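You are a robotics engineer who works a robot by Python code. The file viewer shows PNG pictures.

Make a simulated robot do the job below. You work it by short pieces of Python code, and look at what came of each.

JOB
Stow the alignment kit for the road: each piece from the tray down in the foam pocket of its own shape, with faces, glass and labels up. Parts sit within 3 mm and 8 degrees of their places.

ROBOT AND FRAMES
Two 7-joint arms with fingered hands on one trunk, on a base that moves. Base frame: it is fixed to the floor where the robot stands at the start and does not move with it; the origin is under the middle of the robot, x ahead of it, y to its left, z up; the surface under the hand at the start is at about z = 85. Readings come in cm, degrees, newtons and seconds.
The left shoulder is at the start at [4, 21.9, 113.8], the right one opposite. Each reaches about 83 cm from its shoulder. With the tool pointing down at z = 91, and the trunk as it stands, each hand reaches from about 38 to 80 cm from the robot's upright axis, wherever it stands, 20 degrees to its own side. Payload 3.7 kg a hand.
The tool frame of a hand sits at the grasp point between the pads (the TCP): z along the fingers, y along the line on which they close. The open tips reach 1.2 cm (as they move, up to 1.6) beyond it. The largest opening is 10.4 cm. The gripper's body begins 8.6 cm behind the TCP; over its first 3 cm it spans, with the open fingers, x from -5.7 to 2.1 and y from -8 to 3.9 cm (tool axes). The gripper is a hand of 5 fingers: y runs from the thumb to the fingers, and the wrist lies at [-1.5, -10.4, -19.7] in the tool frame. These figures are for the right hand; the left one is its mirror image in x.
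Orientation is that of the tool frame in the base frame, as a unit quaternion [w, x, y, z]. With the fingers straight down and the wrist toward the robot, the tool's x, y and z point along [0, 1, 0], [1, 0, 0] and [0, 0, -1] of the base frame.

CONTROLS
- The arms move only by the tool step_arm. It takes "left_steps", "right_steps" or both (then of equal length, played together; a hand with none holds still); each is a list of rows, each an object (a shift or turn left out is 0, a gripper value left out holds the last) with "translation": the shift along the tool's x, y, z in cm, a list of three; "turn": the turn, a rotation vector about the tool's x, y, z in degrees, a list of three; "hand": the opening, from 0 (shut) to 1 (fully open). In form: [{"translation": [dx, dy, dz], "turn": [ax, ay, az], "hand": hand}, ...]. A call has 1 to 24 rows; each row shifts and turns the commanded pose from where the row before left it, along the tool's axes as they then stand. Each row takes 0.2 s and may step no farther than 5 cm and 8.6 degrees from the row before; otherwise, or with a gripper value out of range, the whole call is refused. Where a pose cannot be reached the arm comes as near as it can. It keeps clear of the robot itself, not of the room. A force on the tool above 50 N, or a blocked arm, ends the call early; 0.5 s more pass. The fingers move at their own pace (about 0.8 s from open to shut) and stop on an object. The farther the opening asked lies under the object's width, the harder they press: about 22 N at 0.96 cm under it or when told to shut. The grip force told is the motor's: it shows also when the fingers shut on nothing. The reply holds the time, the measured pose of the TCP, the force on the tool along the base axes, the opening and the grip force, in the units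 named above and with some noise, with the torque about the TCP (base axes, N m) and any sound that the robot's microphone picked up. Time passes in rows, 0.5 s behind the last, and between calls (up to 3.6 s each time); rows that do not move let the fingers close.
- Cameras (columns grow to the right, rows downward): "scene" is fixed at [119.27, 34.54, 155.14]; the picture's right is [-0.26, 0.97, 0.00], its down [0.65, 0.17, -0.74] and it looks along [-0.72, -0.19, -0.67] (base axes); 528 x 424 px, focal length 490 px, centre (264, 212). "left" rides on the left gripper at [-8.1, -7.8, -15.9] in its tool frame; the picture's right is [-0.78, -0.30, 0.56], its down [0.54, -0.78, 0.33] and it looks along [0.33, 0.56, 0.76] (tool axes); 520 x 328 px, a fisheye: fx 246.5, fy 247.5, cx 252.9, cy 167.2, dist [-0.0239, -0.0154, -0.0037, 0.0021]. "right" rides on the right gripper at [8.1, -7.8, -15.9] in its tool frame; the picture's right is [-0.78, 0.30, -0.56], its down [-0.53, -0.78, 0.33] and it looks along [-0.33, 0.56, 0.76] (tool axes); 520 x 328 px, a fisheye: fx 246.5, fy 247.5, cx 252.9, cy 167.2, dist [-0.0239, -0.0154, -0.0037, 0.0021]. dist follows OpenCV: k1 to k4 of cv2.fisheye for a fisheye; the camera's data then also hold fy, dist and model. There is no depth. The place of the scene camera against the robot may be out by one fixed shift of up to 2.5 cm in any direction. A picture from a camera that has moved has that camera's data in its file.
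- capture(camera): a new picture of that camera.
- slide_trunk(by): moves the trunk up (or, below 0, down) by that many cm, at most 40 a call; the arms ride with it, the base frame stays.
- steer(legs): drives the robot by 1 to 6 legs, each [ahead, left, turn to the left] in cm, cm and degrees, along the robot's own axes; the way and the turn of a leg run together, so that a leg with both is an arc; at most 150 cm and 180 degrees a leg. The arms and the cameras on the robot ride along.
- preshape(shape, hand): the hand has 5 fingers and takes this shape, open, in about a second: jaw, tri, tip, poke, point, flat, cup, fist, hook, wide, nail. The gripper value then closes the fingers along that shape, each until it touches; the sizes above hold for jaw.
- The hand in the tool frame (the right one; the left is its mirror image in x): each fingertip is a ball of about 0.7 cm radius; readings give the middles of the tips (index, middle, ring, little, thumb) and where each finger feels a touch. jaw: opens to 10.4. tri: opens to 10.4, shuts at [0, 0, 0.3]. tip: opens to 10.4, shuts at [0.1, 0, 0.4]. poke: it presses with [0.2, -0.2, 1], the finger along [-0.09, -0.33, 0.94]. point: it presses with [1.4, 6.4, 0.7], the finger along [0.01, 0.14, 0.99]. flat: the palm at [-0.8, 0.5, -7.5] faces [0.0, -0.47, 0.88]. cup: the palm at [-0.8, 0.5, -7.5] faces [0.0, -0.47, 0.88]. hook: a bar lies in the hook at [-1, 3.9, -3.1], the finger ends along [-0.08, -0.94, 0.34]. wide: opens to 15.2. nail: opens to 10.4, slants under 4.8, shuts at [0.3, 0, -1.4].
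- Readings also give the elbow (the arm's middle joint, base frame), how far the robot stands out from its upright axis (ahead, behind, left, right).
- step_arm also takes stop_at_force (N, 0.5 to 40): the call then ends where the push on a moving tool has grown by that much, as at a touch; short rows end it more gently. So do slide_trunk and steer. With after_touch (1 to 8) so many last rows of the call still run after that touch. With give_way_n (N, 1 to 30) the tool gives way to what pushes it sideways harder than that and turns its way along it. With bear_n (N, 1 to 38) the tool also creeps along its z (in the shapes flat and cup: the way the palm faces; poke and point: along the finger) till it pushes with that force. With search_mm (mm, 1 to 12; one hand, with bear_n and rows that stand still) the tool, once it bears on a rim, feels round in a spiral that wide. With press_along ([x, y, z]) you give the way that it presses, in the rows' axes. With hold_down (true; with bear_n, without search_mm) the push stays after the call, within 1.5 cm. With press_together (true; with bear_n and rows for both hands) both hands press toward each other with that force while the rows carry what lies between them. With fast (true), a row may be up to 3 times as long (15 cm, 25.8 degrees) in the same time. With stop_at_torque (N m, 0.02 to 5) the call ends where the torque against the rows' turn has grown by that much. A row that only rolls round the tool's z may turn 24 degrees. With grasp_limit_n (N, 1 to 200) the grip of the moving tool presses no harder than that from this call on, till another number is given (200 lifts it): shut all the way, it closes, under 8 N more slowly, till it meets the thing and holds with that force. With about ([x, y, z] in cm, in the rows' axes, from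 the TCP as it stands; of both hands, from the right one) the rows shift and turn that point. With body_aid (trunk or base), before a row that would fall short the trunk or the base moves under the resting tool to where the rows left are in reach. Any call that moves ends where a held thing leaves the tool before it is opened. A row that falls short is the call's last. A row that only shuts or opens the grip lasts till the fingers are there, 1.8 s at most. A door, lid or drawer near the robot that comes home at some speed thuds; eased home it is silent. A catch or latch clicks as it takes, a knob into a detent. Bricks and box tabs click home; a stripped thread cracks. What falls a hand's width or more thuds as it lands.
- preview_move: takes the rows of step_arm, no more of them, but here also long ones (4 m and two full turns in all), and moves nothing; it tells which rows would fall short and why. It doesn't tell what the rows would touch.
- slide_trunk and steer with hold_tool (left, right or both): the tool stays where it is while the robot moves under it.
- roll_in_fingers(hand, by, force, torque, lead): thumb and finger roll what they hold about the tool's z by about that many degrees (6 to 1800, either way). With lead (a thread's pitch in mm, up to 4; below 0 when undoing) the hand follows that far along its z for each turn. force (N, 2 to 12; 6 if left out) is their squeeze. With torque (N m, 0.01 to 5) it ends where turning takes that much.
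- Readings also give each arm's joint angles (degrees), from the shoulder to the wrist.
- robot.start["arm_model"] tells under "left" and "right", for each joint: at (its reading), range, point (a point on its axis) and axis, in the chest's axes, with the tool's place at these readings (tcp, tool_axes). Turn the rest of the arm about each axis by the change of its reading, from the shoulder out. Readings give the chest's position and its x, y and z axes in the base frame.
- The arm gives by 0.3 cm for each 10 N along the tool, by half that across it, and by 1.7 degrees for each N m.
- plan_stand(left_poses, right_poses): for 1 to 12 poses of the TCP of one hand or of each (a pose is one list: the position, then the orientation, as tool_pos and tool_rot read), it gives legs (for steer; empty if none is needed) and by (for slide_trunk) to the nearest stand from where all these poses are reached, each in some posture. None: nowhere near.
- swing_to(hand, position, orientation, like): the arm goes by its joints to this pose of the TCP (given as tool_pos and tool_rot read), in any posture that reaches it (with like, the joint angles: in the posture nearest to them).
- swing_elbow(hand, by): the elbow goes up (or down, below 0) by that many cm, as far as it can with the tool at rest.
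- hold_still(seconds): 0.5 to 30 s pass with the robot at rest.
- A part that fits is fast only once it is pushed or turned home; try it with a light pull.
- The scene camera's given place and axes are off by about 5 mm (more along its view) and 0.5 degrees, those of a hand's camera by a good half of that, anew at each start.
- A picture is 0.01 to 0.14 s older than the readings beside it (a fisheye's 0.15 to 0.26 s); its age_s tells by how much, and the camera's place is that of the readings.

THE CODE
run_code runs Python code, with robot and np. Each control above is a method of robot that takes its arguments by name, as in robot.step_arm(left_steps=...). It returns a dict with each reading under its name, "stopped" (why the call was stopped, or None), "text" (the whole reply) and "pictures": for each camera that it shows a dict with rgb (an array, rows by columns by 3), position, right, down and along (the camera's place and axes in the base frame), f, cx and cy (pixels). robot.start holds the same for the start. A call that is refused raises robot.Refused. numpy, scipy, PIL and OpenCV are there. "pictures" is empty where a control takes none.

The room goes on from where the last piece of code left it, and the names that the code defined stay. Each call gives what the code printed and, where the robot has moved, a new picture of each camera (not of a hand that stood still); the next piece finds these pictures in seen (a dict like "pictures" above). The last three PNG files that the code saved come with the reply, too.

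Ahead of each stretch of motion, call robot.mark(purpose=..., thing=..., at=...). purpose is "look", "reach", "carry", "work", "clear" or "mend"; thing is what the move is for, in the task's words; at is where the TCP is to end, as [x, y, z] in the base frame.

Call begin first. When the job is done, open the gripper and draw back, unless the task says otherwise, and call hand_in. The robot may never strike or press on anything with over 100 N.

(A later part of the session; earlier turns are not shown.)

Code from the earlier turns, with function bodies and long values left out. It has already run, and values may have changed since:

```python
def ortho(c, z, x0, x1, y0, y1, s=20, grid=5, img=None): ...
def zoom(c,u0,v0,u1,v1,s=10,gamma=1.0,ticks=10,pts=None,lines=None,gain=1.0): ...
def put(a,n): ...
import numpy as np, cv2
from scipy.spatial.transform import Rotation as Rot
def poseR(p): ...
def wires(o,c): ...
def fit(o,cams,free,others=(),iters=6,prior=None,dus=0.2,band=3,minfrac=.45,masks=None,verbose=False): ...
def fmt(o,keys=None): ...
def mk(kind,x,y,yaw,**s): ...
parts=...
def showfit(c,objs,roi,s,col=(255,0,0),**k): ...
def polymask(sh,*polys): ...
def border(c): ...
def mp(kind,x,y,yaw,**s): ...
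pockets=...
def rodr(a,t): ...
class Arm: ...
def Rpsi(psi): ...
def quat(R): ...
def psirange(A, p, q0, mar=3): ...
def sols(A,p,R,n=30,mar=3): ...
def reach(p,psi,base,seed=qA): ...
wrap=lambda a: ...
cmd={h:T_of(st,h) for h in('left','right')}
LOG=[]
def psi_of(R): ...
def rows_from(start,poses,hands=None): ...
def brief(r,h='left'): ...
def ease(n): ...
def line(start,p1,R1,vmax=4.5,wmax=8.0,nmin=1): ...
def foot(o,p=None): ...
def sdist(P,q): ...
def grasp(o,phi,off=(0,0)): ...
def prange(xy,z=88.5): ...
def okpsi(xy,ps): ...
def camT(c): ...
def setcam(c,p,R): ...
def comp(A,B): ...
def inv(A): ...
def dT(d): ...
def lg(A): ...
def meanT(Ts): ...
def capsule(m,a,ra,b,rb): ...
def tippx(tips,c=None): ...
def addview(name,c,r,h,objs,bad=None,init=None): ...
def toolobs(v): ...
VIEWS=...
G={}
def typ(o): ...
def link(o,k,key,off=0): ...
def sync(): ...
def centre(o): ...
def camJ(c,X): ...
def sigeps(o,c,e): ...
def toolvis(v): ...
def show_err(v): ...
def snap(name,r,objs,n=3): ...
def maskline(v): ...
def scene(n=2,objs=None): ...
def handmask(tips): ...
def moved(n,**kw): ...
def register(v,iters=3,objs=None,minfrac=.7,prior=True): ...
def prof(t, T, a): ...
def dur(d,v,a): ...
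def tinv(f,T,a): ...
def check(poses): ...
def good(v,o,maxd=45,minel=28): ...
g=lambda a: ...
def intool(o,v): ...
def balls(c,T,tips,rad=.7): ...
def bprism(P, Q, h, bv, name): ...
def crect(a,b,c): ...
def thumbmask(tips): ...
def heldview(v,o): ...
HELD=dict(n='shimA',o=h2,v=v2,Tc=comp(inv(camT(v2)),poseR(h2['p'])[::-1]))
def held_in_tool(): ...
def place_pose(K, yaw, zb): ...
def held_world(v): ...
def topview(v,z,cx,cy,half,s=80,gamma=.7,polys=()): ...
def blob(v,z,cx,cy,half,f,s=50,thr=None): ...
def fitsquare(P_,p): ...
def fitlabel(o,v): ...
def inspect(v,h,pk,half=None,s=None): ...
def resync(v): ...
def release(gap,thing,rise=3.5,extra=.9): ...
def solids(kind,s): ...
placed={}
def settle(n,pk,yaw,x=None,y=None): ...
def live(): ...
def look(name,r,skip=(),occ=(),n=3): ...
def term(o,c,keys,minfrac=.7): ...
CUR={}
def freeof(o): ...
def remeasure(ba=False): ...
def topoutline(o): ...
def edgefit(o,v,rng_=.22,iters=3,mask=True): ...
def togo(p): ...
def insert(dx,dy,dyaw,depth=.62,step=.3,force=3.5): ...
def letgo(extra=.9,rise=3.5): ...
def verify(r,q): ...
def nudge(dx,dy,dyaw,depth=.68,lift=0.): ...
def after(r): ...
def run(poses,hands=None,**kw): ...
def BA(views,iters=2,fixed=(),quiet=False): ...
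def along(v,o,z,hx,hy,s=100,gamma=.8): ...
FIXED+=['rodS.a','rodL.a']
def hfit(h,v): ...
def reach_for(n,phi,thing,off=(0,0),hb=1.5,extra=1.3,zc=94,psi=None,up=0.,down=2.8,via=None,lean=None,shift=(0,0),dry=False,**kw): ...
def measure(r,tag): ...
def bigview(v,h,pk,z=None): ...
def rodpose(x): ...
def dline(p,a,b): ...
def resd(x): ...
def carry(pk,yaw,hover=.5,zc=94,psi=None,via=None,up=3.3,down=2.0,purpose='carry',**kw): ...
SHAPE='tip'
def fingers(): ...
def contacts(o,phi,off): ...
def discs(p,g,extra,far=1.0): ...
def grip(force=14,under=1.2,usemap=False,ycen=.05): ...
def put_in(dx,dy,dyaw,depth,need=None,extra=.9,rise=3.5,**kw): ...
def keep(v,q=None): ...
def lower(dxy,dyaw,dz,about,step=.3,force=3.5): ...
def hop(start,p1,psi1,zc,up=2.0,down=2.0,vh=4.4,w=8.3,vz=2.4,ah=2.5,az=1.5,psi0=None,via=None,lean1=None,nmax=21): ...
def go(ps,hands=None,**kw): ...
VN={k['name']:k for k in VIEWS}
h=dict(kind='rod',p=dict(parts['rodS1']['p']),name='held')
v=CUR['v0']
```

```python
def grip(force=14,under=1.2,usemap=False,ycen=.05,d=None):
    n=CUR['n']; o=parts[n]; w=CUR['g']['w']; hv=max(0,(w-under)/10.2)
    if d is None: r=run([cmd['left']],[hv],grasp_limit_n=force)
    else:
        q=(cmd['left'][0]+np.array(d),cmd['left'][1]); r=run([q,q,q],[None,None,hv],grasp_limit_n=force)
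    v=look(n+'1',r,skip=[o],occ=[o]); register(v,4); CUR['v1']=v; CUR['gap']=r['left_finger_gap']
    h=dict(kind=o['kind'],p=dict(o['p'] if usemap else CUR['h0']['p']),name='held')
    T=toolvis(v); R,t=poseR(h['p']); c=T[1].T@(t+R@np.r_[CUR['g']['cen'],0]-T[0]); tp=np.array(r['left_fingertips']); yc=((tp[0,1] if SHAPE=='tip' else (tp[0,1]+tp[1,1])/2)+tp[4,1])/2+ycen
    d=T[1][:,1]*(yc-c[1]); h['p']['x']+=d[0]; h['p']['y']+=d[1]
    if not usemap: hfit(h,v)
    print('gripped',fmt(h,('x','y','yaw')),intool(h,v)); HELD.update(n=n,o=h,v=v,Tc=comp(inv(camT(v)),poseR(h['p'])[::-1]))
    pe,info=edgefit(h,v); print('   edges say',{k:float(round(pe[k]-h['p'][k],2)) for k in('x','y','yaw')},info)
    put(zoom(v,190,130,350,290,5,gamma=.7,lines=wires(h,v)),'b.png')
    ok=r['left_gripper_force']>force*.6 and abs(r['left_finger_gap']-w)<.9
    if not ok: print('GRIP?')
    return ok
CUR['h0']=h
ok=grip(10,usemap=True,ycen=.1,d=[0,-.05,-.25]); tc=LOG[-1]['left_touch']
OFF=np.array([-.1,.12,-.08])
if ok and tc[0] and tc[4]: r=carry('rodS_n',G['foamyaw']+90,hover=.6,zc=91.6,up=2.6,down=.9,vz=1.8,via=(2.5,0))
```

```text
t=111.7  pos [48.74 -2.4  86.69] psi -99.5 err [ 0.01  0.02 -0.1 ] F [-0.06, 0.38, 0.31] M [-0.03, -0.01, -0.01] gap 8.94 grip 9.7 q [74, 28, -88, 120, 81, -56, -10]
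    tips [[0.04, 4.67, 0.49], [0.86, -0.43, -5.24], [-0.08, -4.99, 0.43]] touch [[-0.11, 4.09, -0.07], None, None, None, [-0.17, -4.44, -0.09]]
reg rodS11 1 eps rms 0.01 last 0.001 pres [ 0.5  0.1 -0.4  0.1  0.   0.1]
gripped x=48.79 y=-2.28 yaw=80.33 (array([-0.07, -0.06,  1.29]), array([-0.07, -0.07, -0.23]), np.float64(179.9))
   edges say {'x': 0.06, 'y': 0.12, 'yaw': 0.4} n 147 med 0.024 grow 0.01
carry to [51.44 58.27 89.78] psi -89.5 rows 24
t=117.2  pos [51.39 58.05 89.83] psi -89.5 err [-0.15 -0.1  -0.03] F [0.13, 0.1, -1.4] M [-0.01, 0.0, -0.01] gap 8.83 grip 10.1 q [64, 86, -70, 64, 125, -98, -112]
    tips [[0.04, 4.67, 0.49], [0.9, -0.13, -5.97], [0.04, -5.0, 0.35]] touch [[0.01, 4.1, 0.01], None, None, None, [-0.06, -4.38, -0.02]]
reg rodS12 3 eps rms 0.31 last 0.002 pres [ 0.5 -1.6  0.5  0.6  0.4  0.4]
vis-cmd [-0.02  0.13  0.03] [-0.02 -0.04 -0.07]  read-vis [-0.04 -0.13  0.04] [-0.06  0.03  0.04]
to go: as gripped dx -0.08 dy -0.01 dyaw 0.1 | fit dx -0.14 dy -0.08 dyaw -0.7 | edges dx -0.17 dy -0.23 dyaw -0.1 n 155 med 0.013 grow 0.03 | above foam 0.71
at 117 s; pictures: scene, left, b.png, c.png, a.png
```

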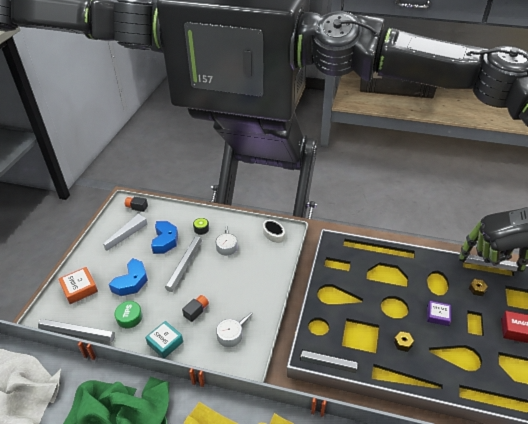

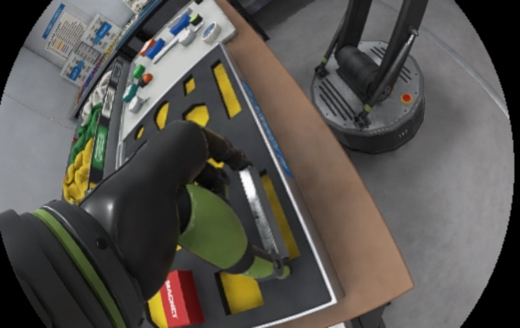

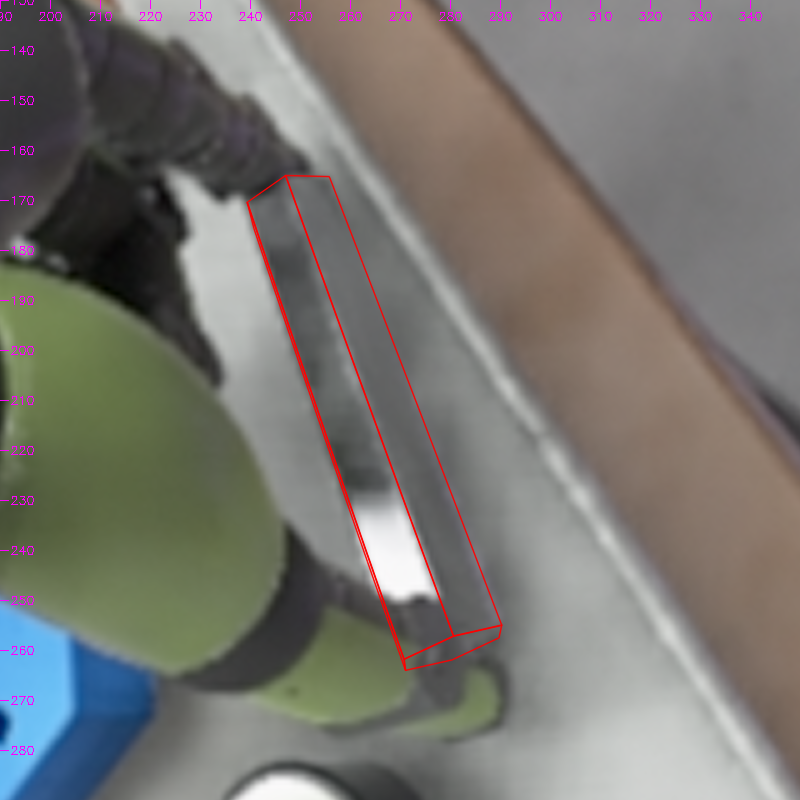

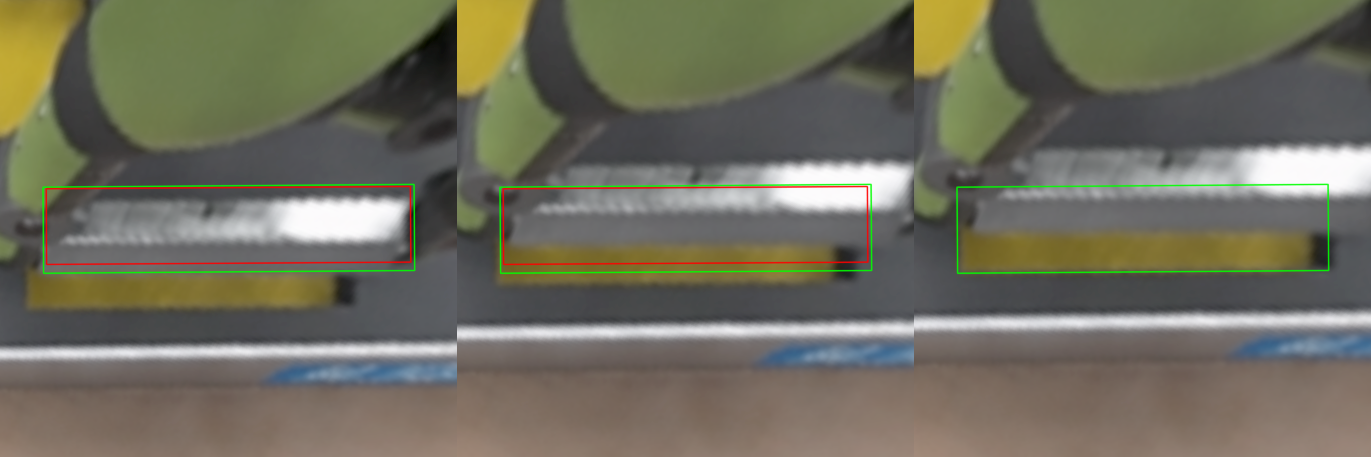

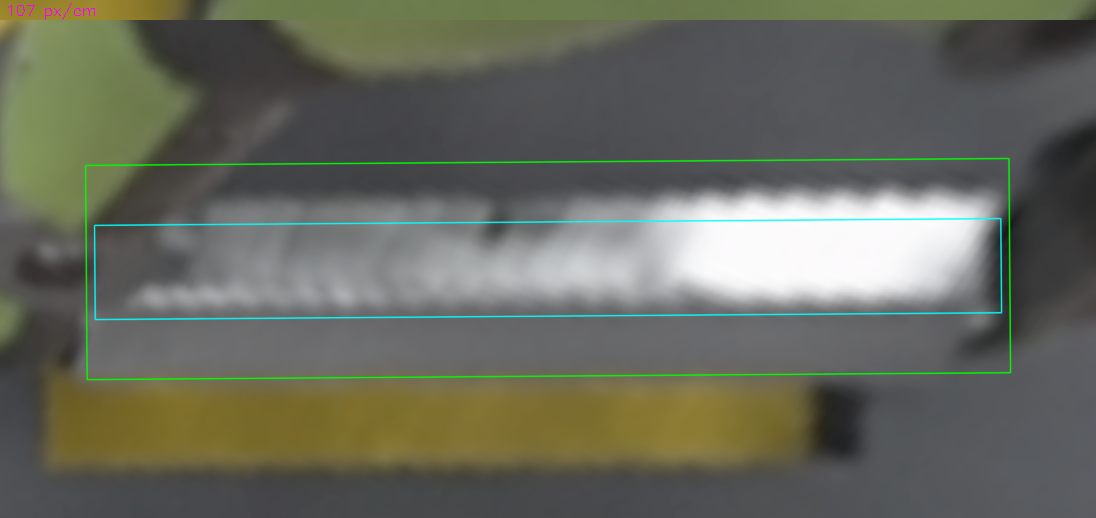

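```python
s=scene(3)
im=bigview(s,CUR['h2'],pockets['rodS_n'])
print(type(im))
import inspect as _i
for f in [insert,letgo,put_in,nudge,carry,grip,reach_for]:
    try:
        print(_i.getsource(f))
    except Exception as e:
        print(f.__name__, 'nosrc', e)
print(CUR.keys()); print(HELD)
```

```text
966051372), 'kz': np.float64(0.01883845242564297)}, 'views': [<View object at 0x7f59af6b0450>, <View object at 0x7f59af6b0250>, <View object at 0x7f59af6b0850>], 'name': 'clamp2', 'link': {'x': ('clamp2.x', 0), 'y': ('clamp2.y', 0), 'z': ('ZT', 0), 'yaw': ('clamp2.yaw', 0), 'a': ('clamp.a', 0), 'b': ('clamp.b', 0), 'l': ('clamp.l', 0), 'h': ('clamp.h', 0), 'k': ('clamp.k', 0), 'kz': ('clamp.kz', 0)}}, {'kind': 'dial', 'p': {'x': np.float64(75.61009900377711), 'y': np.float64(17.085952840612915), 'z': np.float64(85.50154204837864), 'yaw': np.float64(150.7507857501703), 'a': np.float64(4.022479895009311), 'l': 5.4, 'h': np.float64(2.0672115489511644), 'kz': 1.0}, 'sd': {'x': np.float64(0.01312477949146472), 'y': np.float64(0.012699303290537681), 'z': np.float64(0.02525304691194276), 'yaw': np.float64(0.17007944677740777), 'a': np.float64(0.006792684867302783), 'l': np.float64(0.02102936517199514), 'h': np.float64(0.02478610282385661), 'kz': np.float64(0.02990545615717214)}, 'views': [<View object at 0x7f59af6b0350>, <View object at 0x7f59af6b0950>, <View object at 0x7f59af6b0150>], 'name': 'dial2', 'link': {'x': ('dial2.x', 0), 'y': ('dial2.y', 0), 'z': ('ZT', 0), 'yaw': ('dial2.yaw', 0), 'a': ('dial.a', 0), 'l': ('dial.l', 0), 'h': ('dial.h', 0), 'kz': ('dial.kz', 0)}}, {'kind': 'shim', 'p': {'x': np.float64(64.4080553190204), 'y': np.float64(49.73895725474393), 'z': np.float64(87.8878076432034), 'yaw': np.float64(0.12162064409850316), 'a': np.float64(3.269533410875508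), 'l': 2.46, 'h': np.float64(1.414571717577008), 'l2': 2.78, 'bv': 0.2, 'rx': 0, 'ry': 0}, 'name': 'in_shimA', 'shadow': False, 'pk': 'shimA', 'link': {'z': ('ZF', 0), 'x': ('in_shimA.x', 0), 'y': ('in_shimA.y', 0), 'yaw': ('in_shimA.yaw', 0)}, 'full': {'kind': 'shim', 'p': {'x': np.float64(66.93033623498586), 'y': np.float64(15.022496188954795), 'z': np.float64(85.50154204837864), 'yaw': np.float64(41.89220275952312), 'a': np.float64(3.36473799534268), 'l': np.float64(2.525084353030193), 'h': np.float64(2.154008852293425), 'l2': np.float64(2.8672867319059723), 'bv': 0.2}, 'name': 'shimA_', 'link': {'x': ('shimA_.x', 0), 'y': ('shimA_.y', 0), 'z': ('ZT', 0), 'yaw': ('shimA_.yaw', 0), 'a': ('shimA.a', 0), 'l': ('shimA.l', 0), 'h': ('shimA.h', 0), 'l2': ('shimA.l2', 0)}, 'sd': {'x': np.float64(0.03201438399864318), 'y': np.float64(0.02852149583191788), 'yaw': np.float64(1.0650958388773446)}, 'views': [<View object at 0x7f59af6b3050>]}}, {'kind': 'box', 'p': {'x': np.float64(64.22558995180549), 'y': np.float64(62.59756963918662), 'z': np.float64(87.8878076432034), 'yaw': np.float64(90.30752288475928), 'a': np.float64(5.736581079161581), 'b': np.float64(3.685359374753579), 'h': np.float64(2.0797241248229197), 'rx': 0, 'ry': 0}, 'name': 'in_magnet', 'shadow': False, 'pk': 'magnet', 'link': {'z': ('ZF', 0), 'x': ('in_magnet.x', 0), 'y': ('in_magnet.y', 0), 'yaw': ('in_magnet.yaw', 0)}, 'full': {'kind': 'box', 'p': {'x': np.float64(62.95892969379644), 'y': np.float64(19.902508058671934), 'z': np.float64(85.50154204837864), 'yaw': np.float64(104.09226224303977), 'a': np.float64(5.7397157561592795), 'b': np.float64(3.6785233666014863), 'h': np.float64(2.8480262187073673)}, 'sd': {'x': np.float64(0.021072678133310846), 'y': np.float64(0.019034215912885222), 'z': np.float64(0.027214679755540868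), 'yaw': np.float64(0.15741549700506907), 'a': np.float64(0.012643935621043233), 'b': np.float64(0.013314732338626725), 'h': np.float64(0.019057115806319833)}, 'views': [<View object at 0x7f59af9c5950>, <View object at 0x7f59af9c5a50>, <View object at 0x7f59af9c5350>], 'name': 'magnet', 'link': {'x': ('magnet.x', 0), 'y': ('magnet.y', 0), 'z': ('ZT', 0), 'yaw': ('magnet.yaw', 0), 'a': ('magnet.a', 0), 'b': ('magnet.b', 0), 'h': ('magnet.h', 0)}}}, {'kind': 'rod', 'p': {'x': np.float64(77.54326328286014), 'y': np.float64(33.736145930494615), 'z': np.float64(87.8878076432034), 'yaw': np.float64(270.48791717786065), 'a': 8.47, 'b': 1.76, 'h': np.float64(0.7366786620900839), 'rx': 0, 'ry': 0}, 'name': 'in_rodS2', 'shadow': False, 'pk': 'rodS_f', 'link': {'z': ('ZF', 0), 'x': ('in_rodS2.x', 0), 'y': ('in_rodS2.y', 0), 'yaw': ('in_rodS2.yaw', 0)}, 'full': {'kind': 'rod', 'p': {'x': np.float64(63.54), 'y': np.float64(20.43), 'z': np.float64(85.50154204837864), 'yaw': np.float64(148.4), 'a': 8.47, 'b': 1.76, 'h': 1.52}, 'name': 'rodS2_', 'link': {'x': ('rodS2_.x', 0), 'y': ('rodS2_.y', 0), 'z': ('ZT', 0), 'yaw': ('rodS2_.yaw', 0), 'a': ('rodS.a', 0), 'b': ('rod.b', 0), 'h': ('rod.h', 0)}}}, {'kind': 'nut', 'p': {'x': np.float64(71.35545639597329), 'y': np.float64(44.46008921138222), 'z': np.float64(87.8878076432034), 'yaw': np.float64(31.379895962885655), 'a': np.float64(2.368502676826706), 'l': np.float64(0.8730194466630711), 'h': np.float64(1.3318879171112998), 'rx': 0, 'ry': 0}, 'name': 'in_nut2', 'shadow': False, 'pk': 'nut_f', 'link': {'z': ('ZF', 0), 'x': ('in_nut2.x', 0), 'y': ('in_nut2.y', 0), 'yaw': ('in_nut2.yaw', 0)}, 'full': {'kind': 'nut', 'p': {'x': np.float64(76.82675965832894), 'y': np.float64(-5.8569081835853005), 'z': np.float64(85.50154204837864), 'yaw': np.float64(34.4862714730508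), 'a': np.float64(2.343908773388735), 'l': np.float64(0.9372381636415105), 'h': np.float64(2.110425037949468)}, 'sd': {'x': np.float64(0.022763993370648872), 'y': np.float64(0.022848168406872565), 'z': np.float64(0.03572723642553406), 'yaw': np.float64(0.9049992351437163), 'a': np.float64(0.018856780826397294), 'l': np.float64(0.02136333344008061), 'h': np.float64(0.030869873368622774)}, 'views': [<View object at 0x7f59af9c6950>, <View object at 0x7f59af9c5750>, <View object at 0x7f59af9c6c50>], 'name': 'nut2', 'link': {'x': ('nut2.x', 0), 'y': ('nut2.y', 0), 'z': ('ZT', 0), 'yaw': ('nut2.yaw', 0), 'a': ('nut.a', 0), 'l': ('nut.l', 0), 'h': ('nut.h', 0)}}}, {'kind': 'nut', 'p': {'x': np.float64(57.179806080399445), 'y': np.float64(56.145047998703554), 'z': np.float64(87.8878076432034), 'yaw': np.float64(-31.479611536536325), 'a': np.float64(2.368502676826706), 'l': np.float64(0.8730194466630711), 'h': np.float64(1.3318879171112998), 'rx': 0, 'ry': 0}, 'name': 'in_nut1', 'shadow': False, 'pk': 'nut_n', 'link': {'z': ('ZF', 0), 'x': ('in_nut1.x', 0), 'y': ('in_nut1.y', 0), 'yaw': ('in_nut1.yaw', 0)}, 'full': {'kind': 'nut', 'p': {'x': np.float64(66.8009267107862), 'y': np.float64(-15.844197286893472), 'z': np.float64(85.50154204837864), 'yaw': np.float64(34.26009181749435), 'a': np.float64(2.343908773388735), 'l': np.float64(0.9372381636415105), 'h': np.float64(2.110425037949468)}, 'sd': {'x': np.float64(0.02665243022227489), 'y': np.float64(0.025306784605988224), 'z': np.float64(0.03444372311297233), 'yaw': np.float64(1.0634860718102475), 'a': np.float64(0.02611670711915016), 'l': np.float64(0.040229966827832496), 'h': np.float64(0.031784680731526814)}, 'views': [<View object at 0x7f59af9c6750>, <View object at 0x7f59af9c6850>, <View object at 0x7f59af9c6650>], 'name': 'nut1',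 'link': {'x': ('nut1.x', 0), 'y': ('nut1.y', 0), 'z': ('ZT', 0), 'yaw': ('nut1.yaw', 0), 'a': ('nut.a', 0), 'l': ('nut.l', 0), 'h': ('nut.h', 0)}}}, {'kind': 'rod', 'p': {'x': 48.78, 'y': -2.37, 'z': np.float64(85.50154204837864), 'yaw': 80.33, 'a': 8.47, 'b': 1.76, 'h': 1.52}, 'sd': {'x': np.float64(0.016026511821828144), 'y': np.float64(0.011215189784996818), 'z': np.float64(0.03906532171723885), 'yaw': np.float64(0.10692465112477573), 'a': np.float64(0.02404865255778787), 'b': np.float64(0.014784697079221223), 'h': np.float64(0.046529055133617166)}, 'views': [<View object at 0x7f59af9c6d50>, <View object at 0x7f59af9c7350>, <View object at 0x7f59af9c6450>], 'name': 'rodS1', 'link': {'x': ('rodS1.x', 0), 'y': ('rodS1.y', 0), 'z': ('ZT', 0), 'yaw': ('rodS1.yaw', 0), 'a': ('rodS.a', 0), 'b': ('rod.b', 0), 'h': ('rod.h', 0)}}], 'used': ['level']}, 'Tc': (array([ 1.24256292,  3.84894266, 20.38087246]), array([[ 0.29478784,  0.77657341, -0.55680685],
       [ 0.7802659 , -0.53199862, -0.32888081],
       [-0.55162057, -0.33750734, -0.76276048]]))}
at 117 s; pictures: none, as the robot has not moved
```

```python
import inspect as _i
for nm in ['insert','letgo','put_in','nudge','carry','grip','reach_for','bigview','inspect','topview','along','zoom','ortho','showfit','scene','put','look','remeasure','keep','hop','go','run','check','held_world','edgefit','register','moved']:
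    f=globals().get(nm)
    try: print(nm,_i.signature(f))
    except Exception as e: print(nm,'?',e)
print(list(CUR.keys())); print(list(HELD.keys()))
im=bigview(s,CUR['h2'],pockets['rodS_n'])
print(type(im), getattr(im,'shape',None))
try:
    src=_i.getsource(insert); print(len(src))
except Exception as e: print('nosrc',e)
```

```text
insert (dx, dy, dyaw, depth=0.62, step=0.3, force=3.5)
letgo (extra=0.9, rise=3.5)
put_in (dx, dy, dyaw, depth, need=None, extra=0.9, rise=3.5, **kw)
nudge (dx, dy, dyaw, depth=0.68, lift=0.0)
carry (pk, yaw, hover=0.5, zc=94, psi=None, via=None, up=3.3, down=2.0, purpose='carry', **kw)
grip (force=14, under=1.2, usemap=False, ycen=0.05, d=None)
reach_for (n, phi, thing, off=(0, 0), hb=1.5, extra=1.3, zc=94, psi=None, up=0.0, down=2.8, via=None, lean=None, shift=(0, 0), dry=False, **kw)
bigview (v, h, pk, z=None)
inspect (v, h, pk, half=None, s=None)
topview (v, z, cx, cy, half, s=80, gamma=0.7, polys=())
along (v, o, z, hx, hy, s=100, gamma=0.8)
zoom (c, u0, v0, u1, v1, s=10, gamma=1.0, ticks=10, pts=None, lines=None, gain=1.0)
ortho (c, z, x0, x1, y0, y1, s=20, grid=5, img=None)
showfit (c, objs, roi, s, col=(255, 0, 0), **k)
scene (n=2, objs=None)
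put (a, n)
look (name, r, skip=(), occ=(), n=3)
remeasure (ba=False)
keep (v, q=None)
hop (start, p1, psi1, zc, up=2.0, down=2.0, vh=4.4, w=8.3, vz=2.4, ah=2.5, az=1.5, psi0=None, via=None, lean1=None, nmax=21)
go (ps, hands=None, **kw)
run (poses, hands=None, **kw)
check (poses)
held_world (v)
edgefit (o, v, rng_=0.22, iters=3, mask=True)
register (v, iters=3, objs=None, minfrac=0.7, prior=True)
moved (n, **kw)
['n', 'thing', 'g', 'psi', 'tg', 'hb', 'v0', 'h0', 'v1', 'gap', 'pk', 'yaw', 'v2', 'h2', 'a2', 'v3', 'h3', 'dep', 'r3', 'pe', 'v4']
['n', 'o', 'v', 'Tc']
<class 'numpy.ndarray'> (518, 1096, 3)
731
at 117 s; pictures: none, as the robot has not moved
```

```python
put(im,'a.png')
```

```text
at 117 s; pictures: a.png
```

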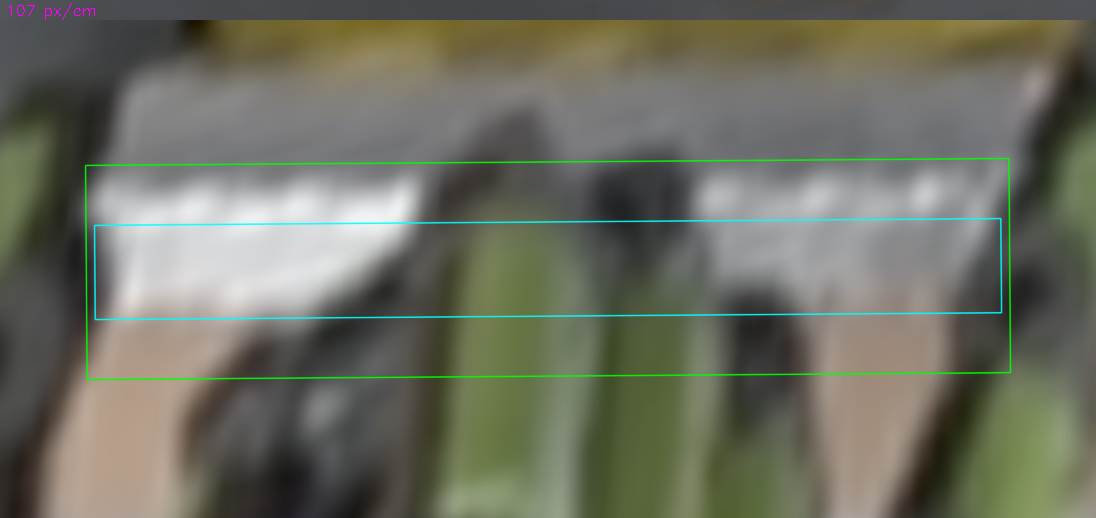

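```python
r=insert(-.13,-.05,0,depth=.22,step=.2,force=3)
print(r['stopped'], r['left_finger_gap'], r['left_tool_force'] if 'left_tool_force' in r else [k for k in r.keys()])
```

```text
t=118.9 STOP stopped in row 6 (left hand): the force on the tool changed by as much pos [51.4  58.1  89.05] psi -89.5 err [-0.01  0.    0.12] F [-1.9, 1.1, 0.2] M [-0.09, 0.02, -0.02] gap 8.79 grip 9.8 q [63, 86, -70, 64, 126, -97, -112]
    tips [[-0.03, 4.47, 0.47], [0.9, -0.13, -5.97], [0.04, -5.0, 0.35]] touch [[0.0, 4.32, 0.37], None, None, None, [0.0, -4.41, 0.0]]
reg rodS13 3 eps rms 0.09 last 0.004 pres [-0.1  0.4 -1.   0.1  0.6  0.3]
vis-cmd [-0.01  0.03  0.19] [-0.2  -0.03 -0.07]  read-vis [ 0.01  0.04 -0.08] [-0.01  0.06  0.03]
depth in pocket 0.06 | edges: dx -0.06 dy -0.13 dyaw 0.1 n 155 med 0.012 grow 0.03
stopped in row 6 (left hand): the force on the tool changed by as much as was asked; the commanded pose now lies on the row's line, as far along as the tool got 8.79 ['stopped', 'text', 't', 'left_tool_pos', 'left_tool_rot', 'left_wrist_force', 'left_moment', 'left_finger_gap', 'left_gripper_force', 'left_shape', 'left_fingertips', 'left_touch', 'left_joint angles', 'left_elbow', 'right_tool_pos', 'right_tool_rot', 'right_wrist_force', 'right_moment', 'right_finger_gap', 'right_gripper_force', 'right_shape', 'right_fingertips', 'right_joint angles', 'right_elbow', "left joints allow a turn about the tool's z of", 'trunk travel left (down, up)', 'robot x, y, heading', 'stands out', 'chest position', 'chest axes', 'stopped in row 6 (left hand)', 'pictures']
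at 119 s; pictures: scene, left, c.png
```

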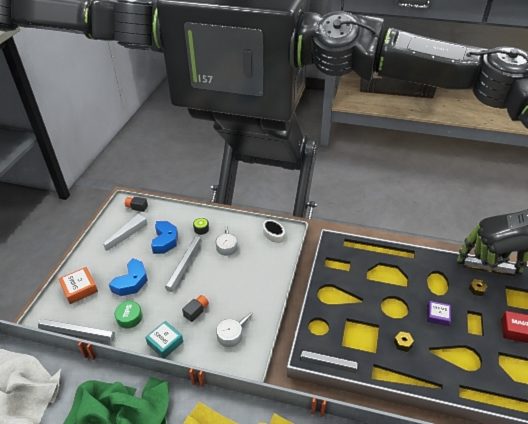

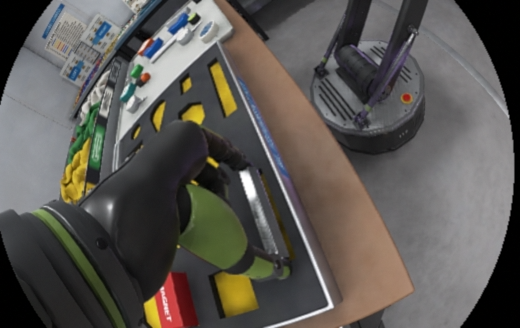

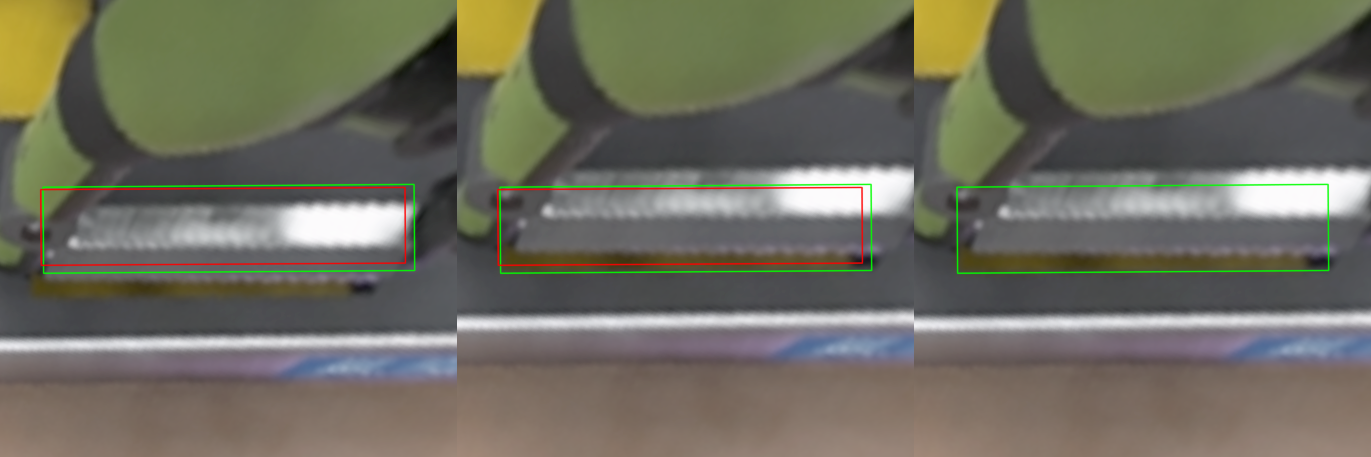

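```python
v=CUR['v3']; h=CUR['h3']; pk=pockets['rodS_n']
print(fmt(h,('x','y','z','yaw')), fmt(pk,('x','y','z','yaw','a','b')))
put(zoom(v,220,150,320,290,7,gamma=.7),'a.png')
put(zoom(v,220,150,320,290,7,gamma=.7,lines=wires(h,v)+wires(pk,v)),'b.png')
s=scene(3); put(bigview(s,h,pk),'c.png')
```

```text
x=51.42 y=58.46 z=87.83 yaw=90.35 x=51.36 y=58.32 z=87.89 yaw=90.43 a=8.63 b=2.00
at 119 s; pictures: a.png, b.png, c.png
```

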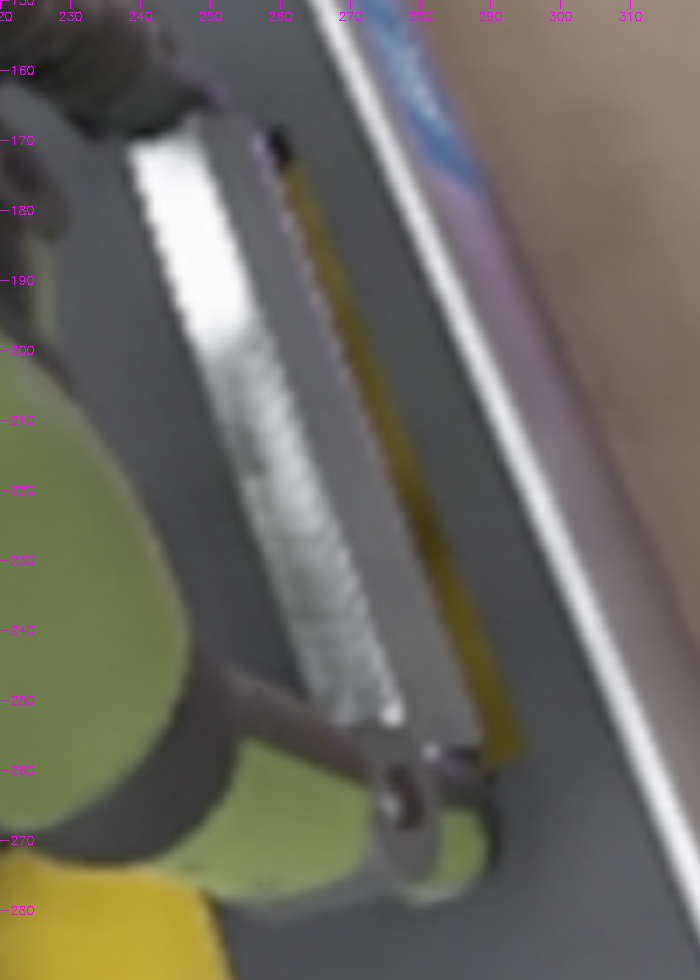

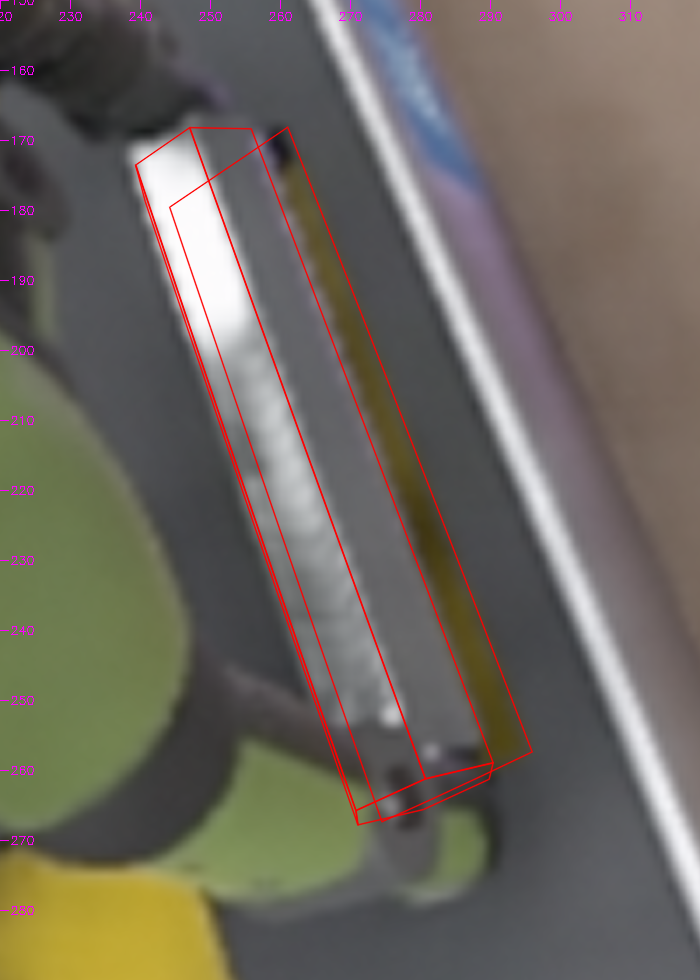

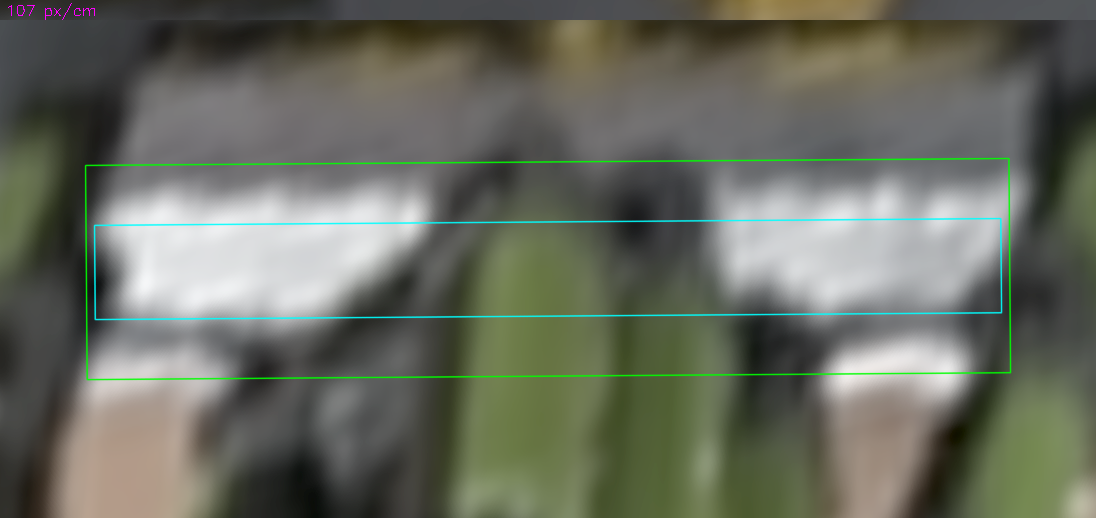

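```python
CUR['gap']=8.7; r=letgo(extra=1.0,rise=3.2)
v=CUR['v4']; q=placed['rodS1'] if 'rodS1' in placed else None
print(list(placed.keys()))
put(zoom(v,200,140,320,290,6,gamma=.7),'a.png')
```

```text
t=125.2  pos [51.36 57.97 92.28] psi -89.5 err [-0.05 -0.13 -0.  ] F [-0.7, 0.0, -0.4] M [0.0, -0.01, 0.01] gap 9.57 grip 0.1 q [66, 86, -67, 64, 124, -102, -109]
reg in_rodS14 5 eps rms 0.17 last 0.002 pres [-0.5 -0.7 -1.5  0.6  0.1 -0.5]
after release: dx -0.04 dy 0.08 dyaw 0.1 n 176 med 0.009 grow 0.05
['shimA', 'magnet', 'rodS2', 'nut2', 'nut1', 'rodS1']
at 125 s; pictures: scene, left, b.png, a.png
```

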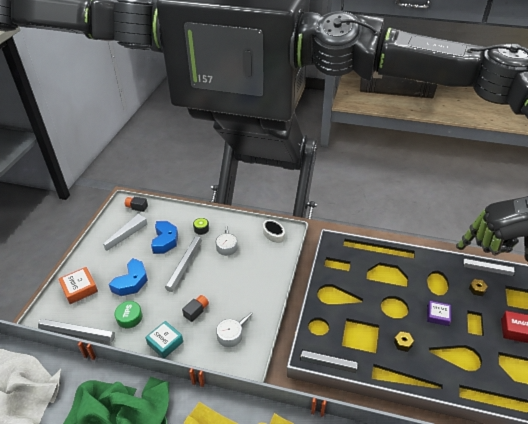

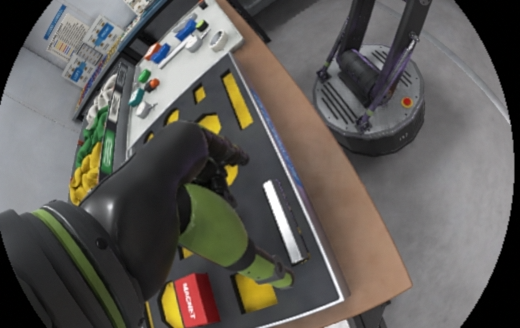

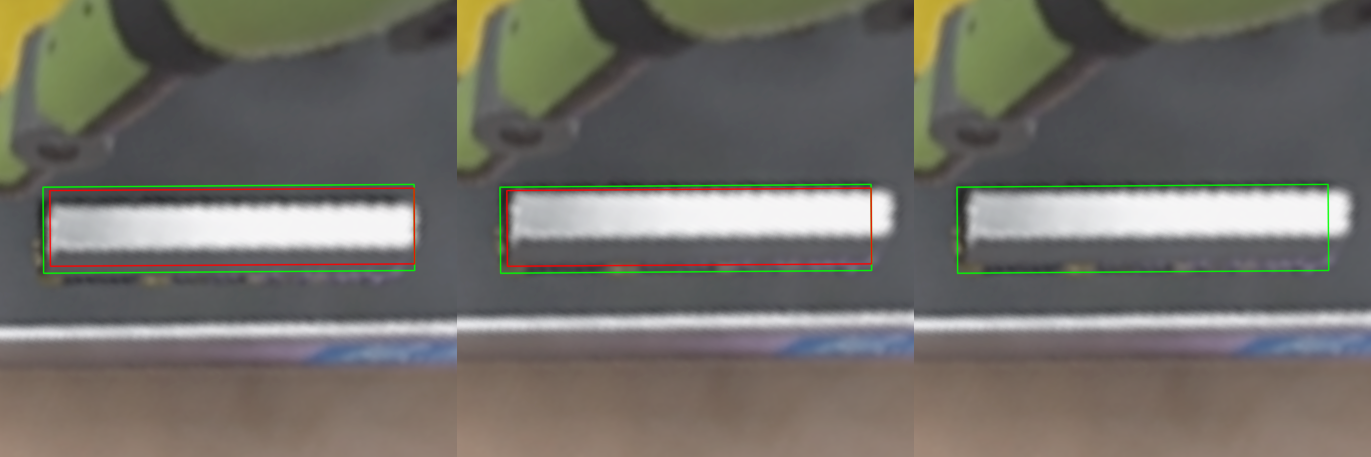

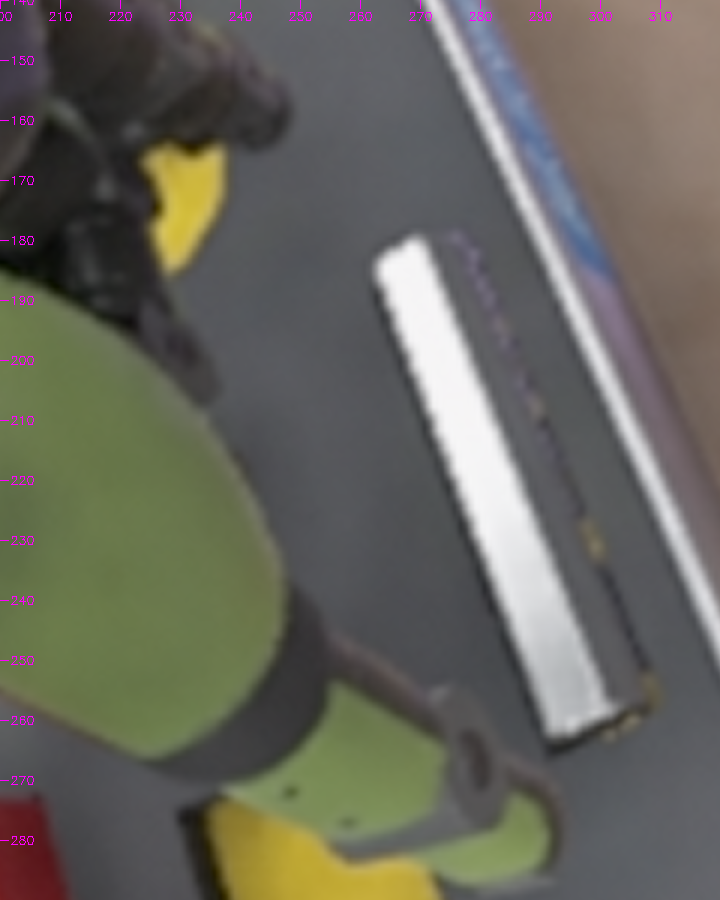

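```python
keep(CUR['v4'],placed['rodS1'])
print(fmt(parts['dial1'],('x','y','yaw','a','l','h')), fmt(pockets['dial_f'],list(pockets['dial_f']['p'].keys())))
s=scene(3); o=parts['dial1']
put(topview(s,G['ZT']+1.0,o['p']['x'],o['p']['y'],5.5,80,polys=[(foot(o),(255,0,0))]),'b.png')
reach_for('dial1',90,'dial gauge',dry=True)
```

```text
x=56.62 y=10.27 yaw=-165.23 a=4.02 l=5.40 h=2.07 x=71.36 y=54.04 z=87.89 yaw=-89.57 dep=0.78 a=4.47 l=5.62 t=0.68
dial1 w 4.00 psi -75.2 [56.62 10.27 87.36] clear [(0.5, 'rodL1'), (3.1, 'level')] rows 18
at 125 s; pictures: scene, b.png
```

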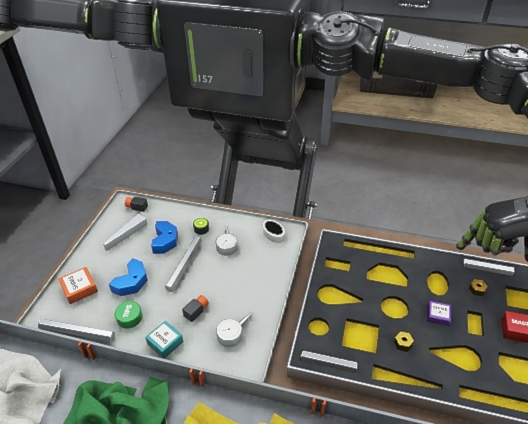

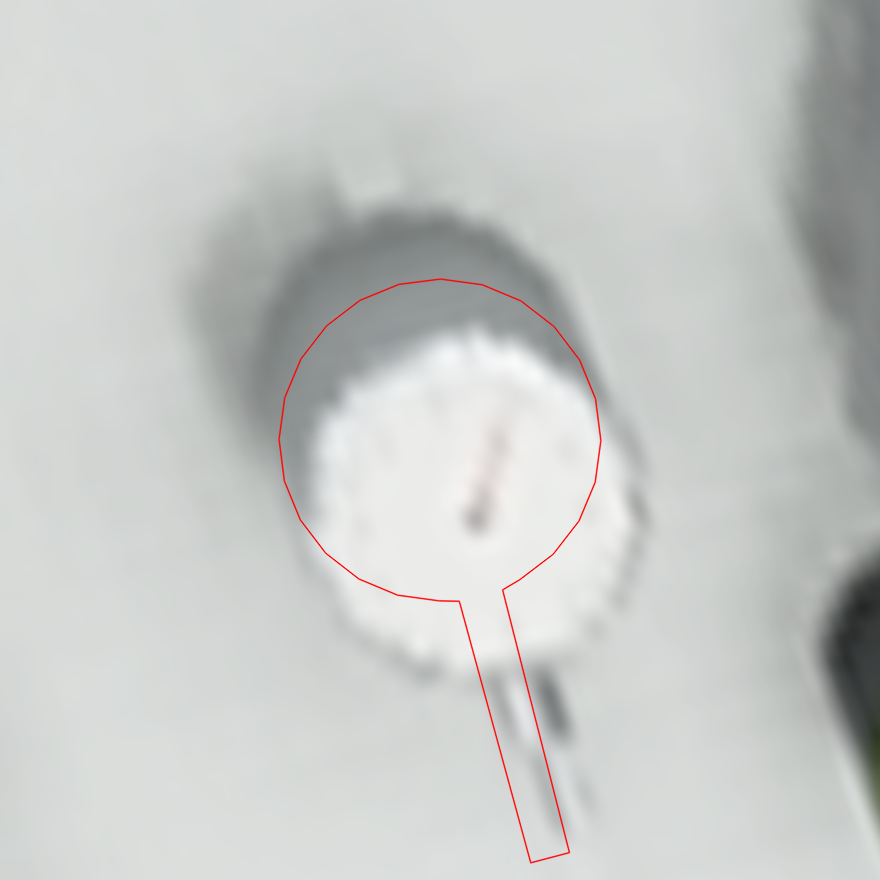

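```python
moved('dial1',yaw=-161.5); sync()
robot.mark(purpose='reach',thing='dial gauge',at=[56.62,10.27,87.4])
r=robot.preshape(shape='tri',hand='left'); SHAPE='tri'; LOG.append(r); print(r['stopped'],r['left_finger_gap'])
r=reach_for('dial1',90,'dial gauge',hb=1.55,extra=1.3)
```

```text
None 10.01
dial1 w 3.84 psi -71.5 [56.59 10.34 87.41] clear [(0.4, 'rodL1'), (2.5, 'level')] rows 18
t=130.5  pos [56.54 10.17 87.78] psi -71.8 err [-0.15 -0.05  0.29] F [-0.02, -0.04, 0.04] M [-0.01, 0.01, -0.01] gap 5.27 grip 0.1 q [67, 51, -77, 123, 77, -57, -3]
reg dial10 5 eps rms 0.25 last 0.003 pres [ 0.5  0.7  1.1 -0.5 -0.1  0.4]
vis-cmd [-0.01  0.    0.12] [-0.1  -0.12 -0.31]  read-vis [-0.06  0.04  0.09] [0.04 0.   0.03]
map x=56.62 y=10.27 yaw=-161.50 | seen x=56.75 y=10.30 yaw=-162.08 (array([ 0.09, -0.05,  2.11]), array([ 0.09, -0.05,  0.04]), np.float64(-90.3))
at 131 s; pictures: scene, left, a.png
```

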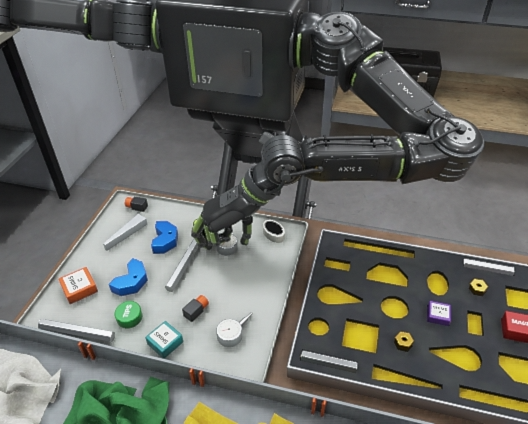

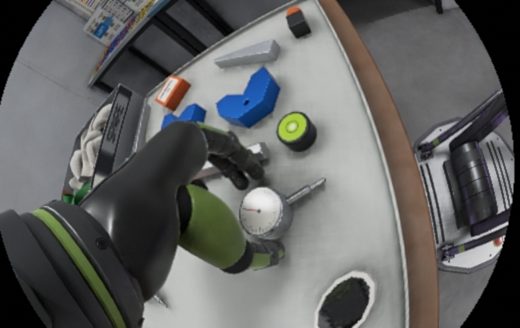

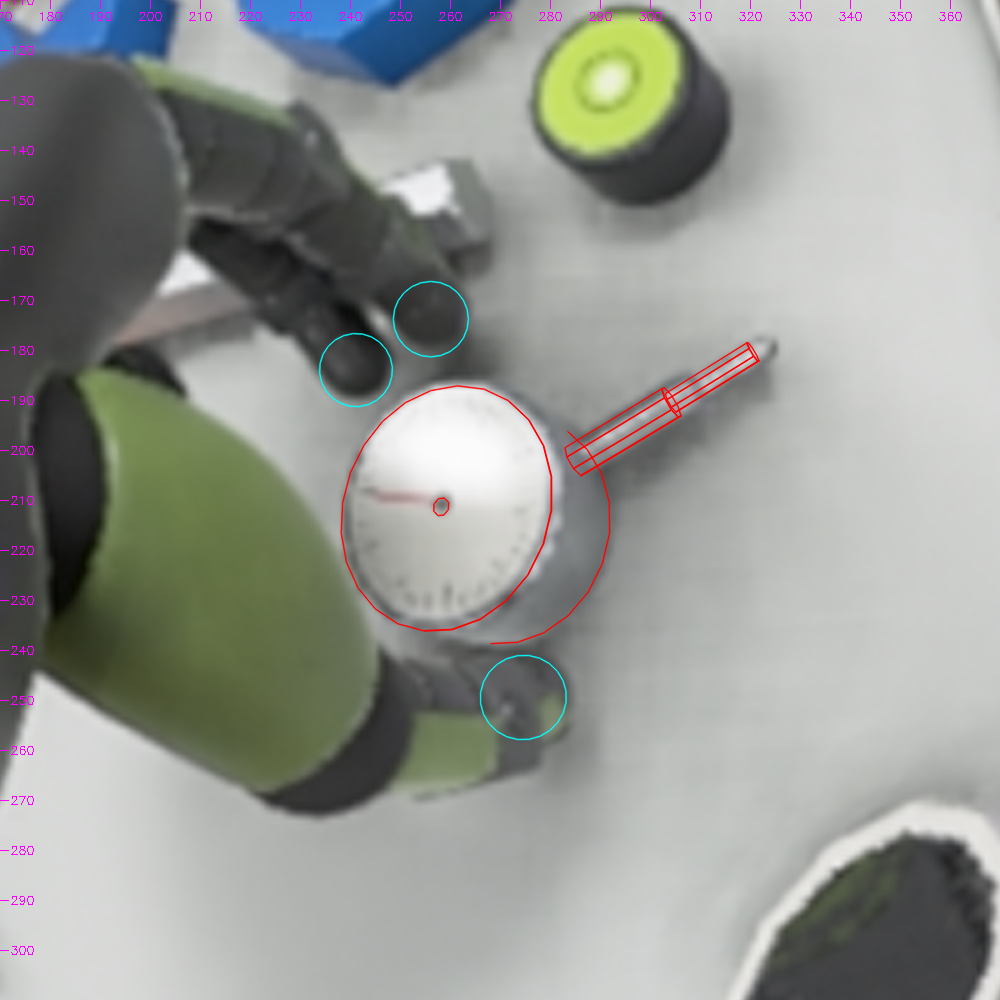

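```python
ok=grip(force=14,d=(0,0,-.2)); print(ok)
```

```text
t=132.0  pos [56.54 10.22 87.35] psi -71.8 err [-0.15 -0.    0.06] F [0.15, 0.06, 0.11] M [0.03, 0.0, 0.0] gap 3.51 grip 13.4 q [67, 51, -77, 123, 77, -56, -3]
    tips [[-0.92, 2.43, 0.48], [0.75, 2.48, 0.38], [-0.06, -2.49, 0.3]] touch [[-0.8, 2.04, 0.4], [0.77, 1.94, 0.35], None, None, [-0.1, -2.02, 0.33]]
reg dial11 5 eps rms 0.17 last 0.004 pres [ 0.8  0.5 -0.5 -0.8 -0.3  0.2]
gripped x=56.70 y=10.32 yaw=-160.21 (array([ 0.07, -0.01,  1.92]), array([ 0.07, -0.01, -0.15]), np.float64(-88.4))
   edges say {'x': -0.06, 'y': -0.16, 'yaw': -1.6} n 40 med 0.022 grow 0.04
True
at 132 s; pictures: scene, left, b.png
```

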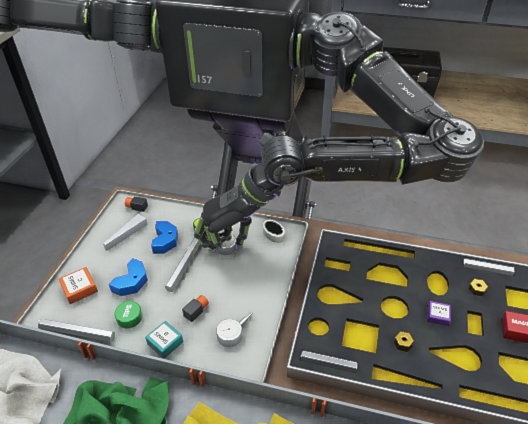

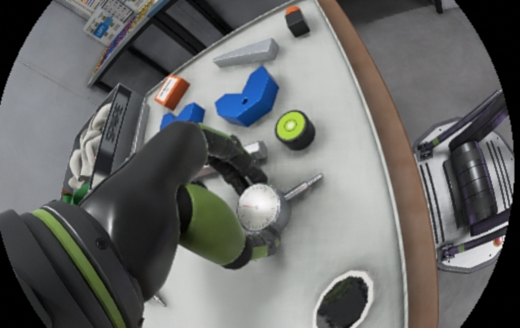

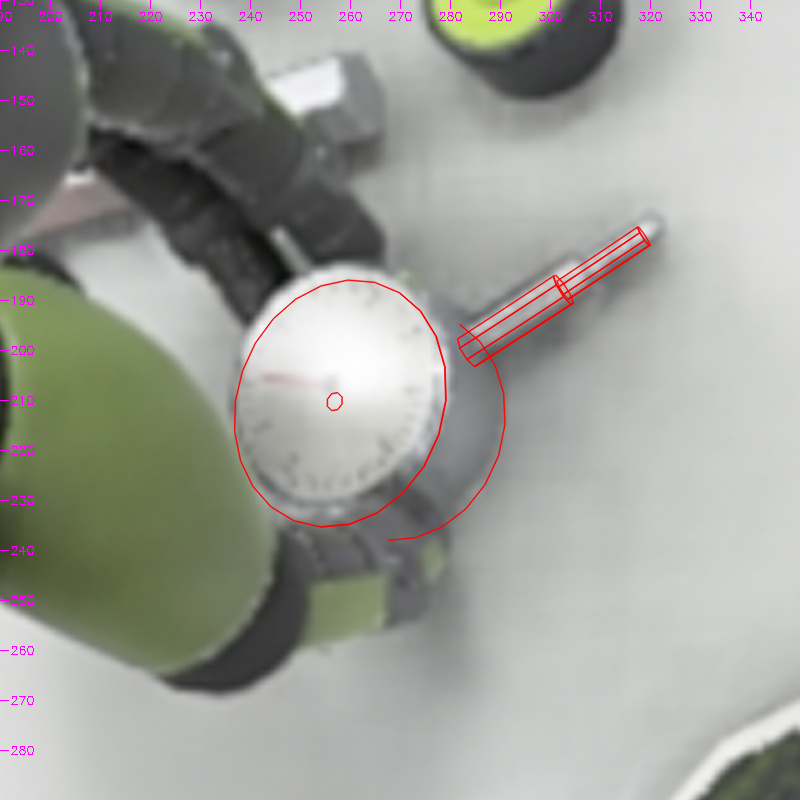

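```python
v=CUR['v1']
put(zoom(v,225,165,335,255,10,gamma=1.6),'a.png')
```

```text
at 132 s; pictures: a.png
```

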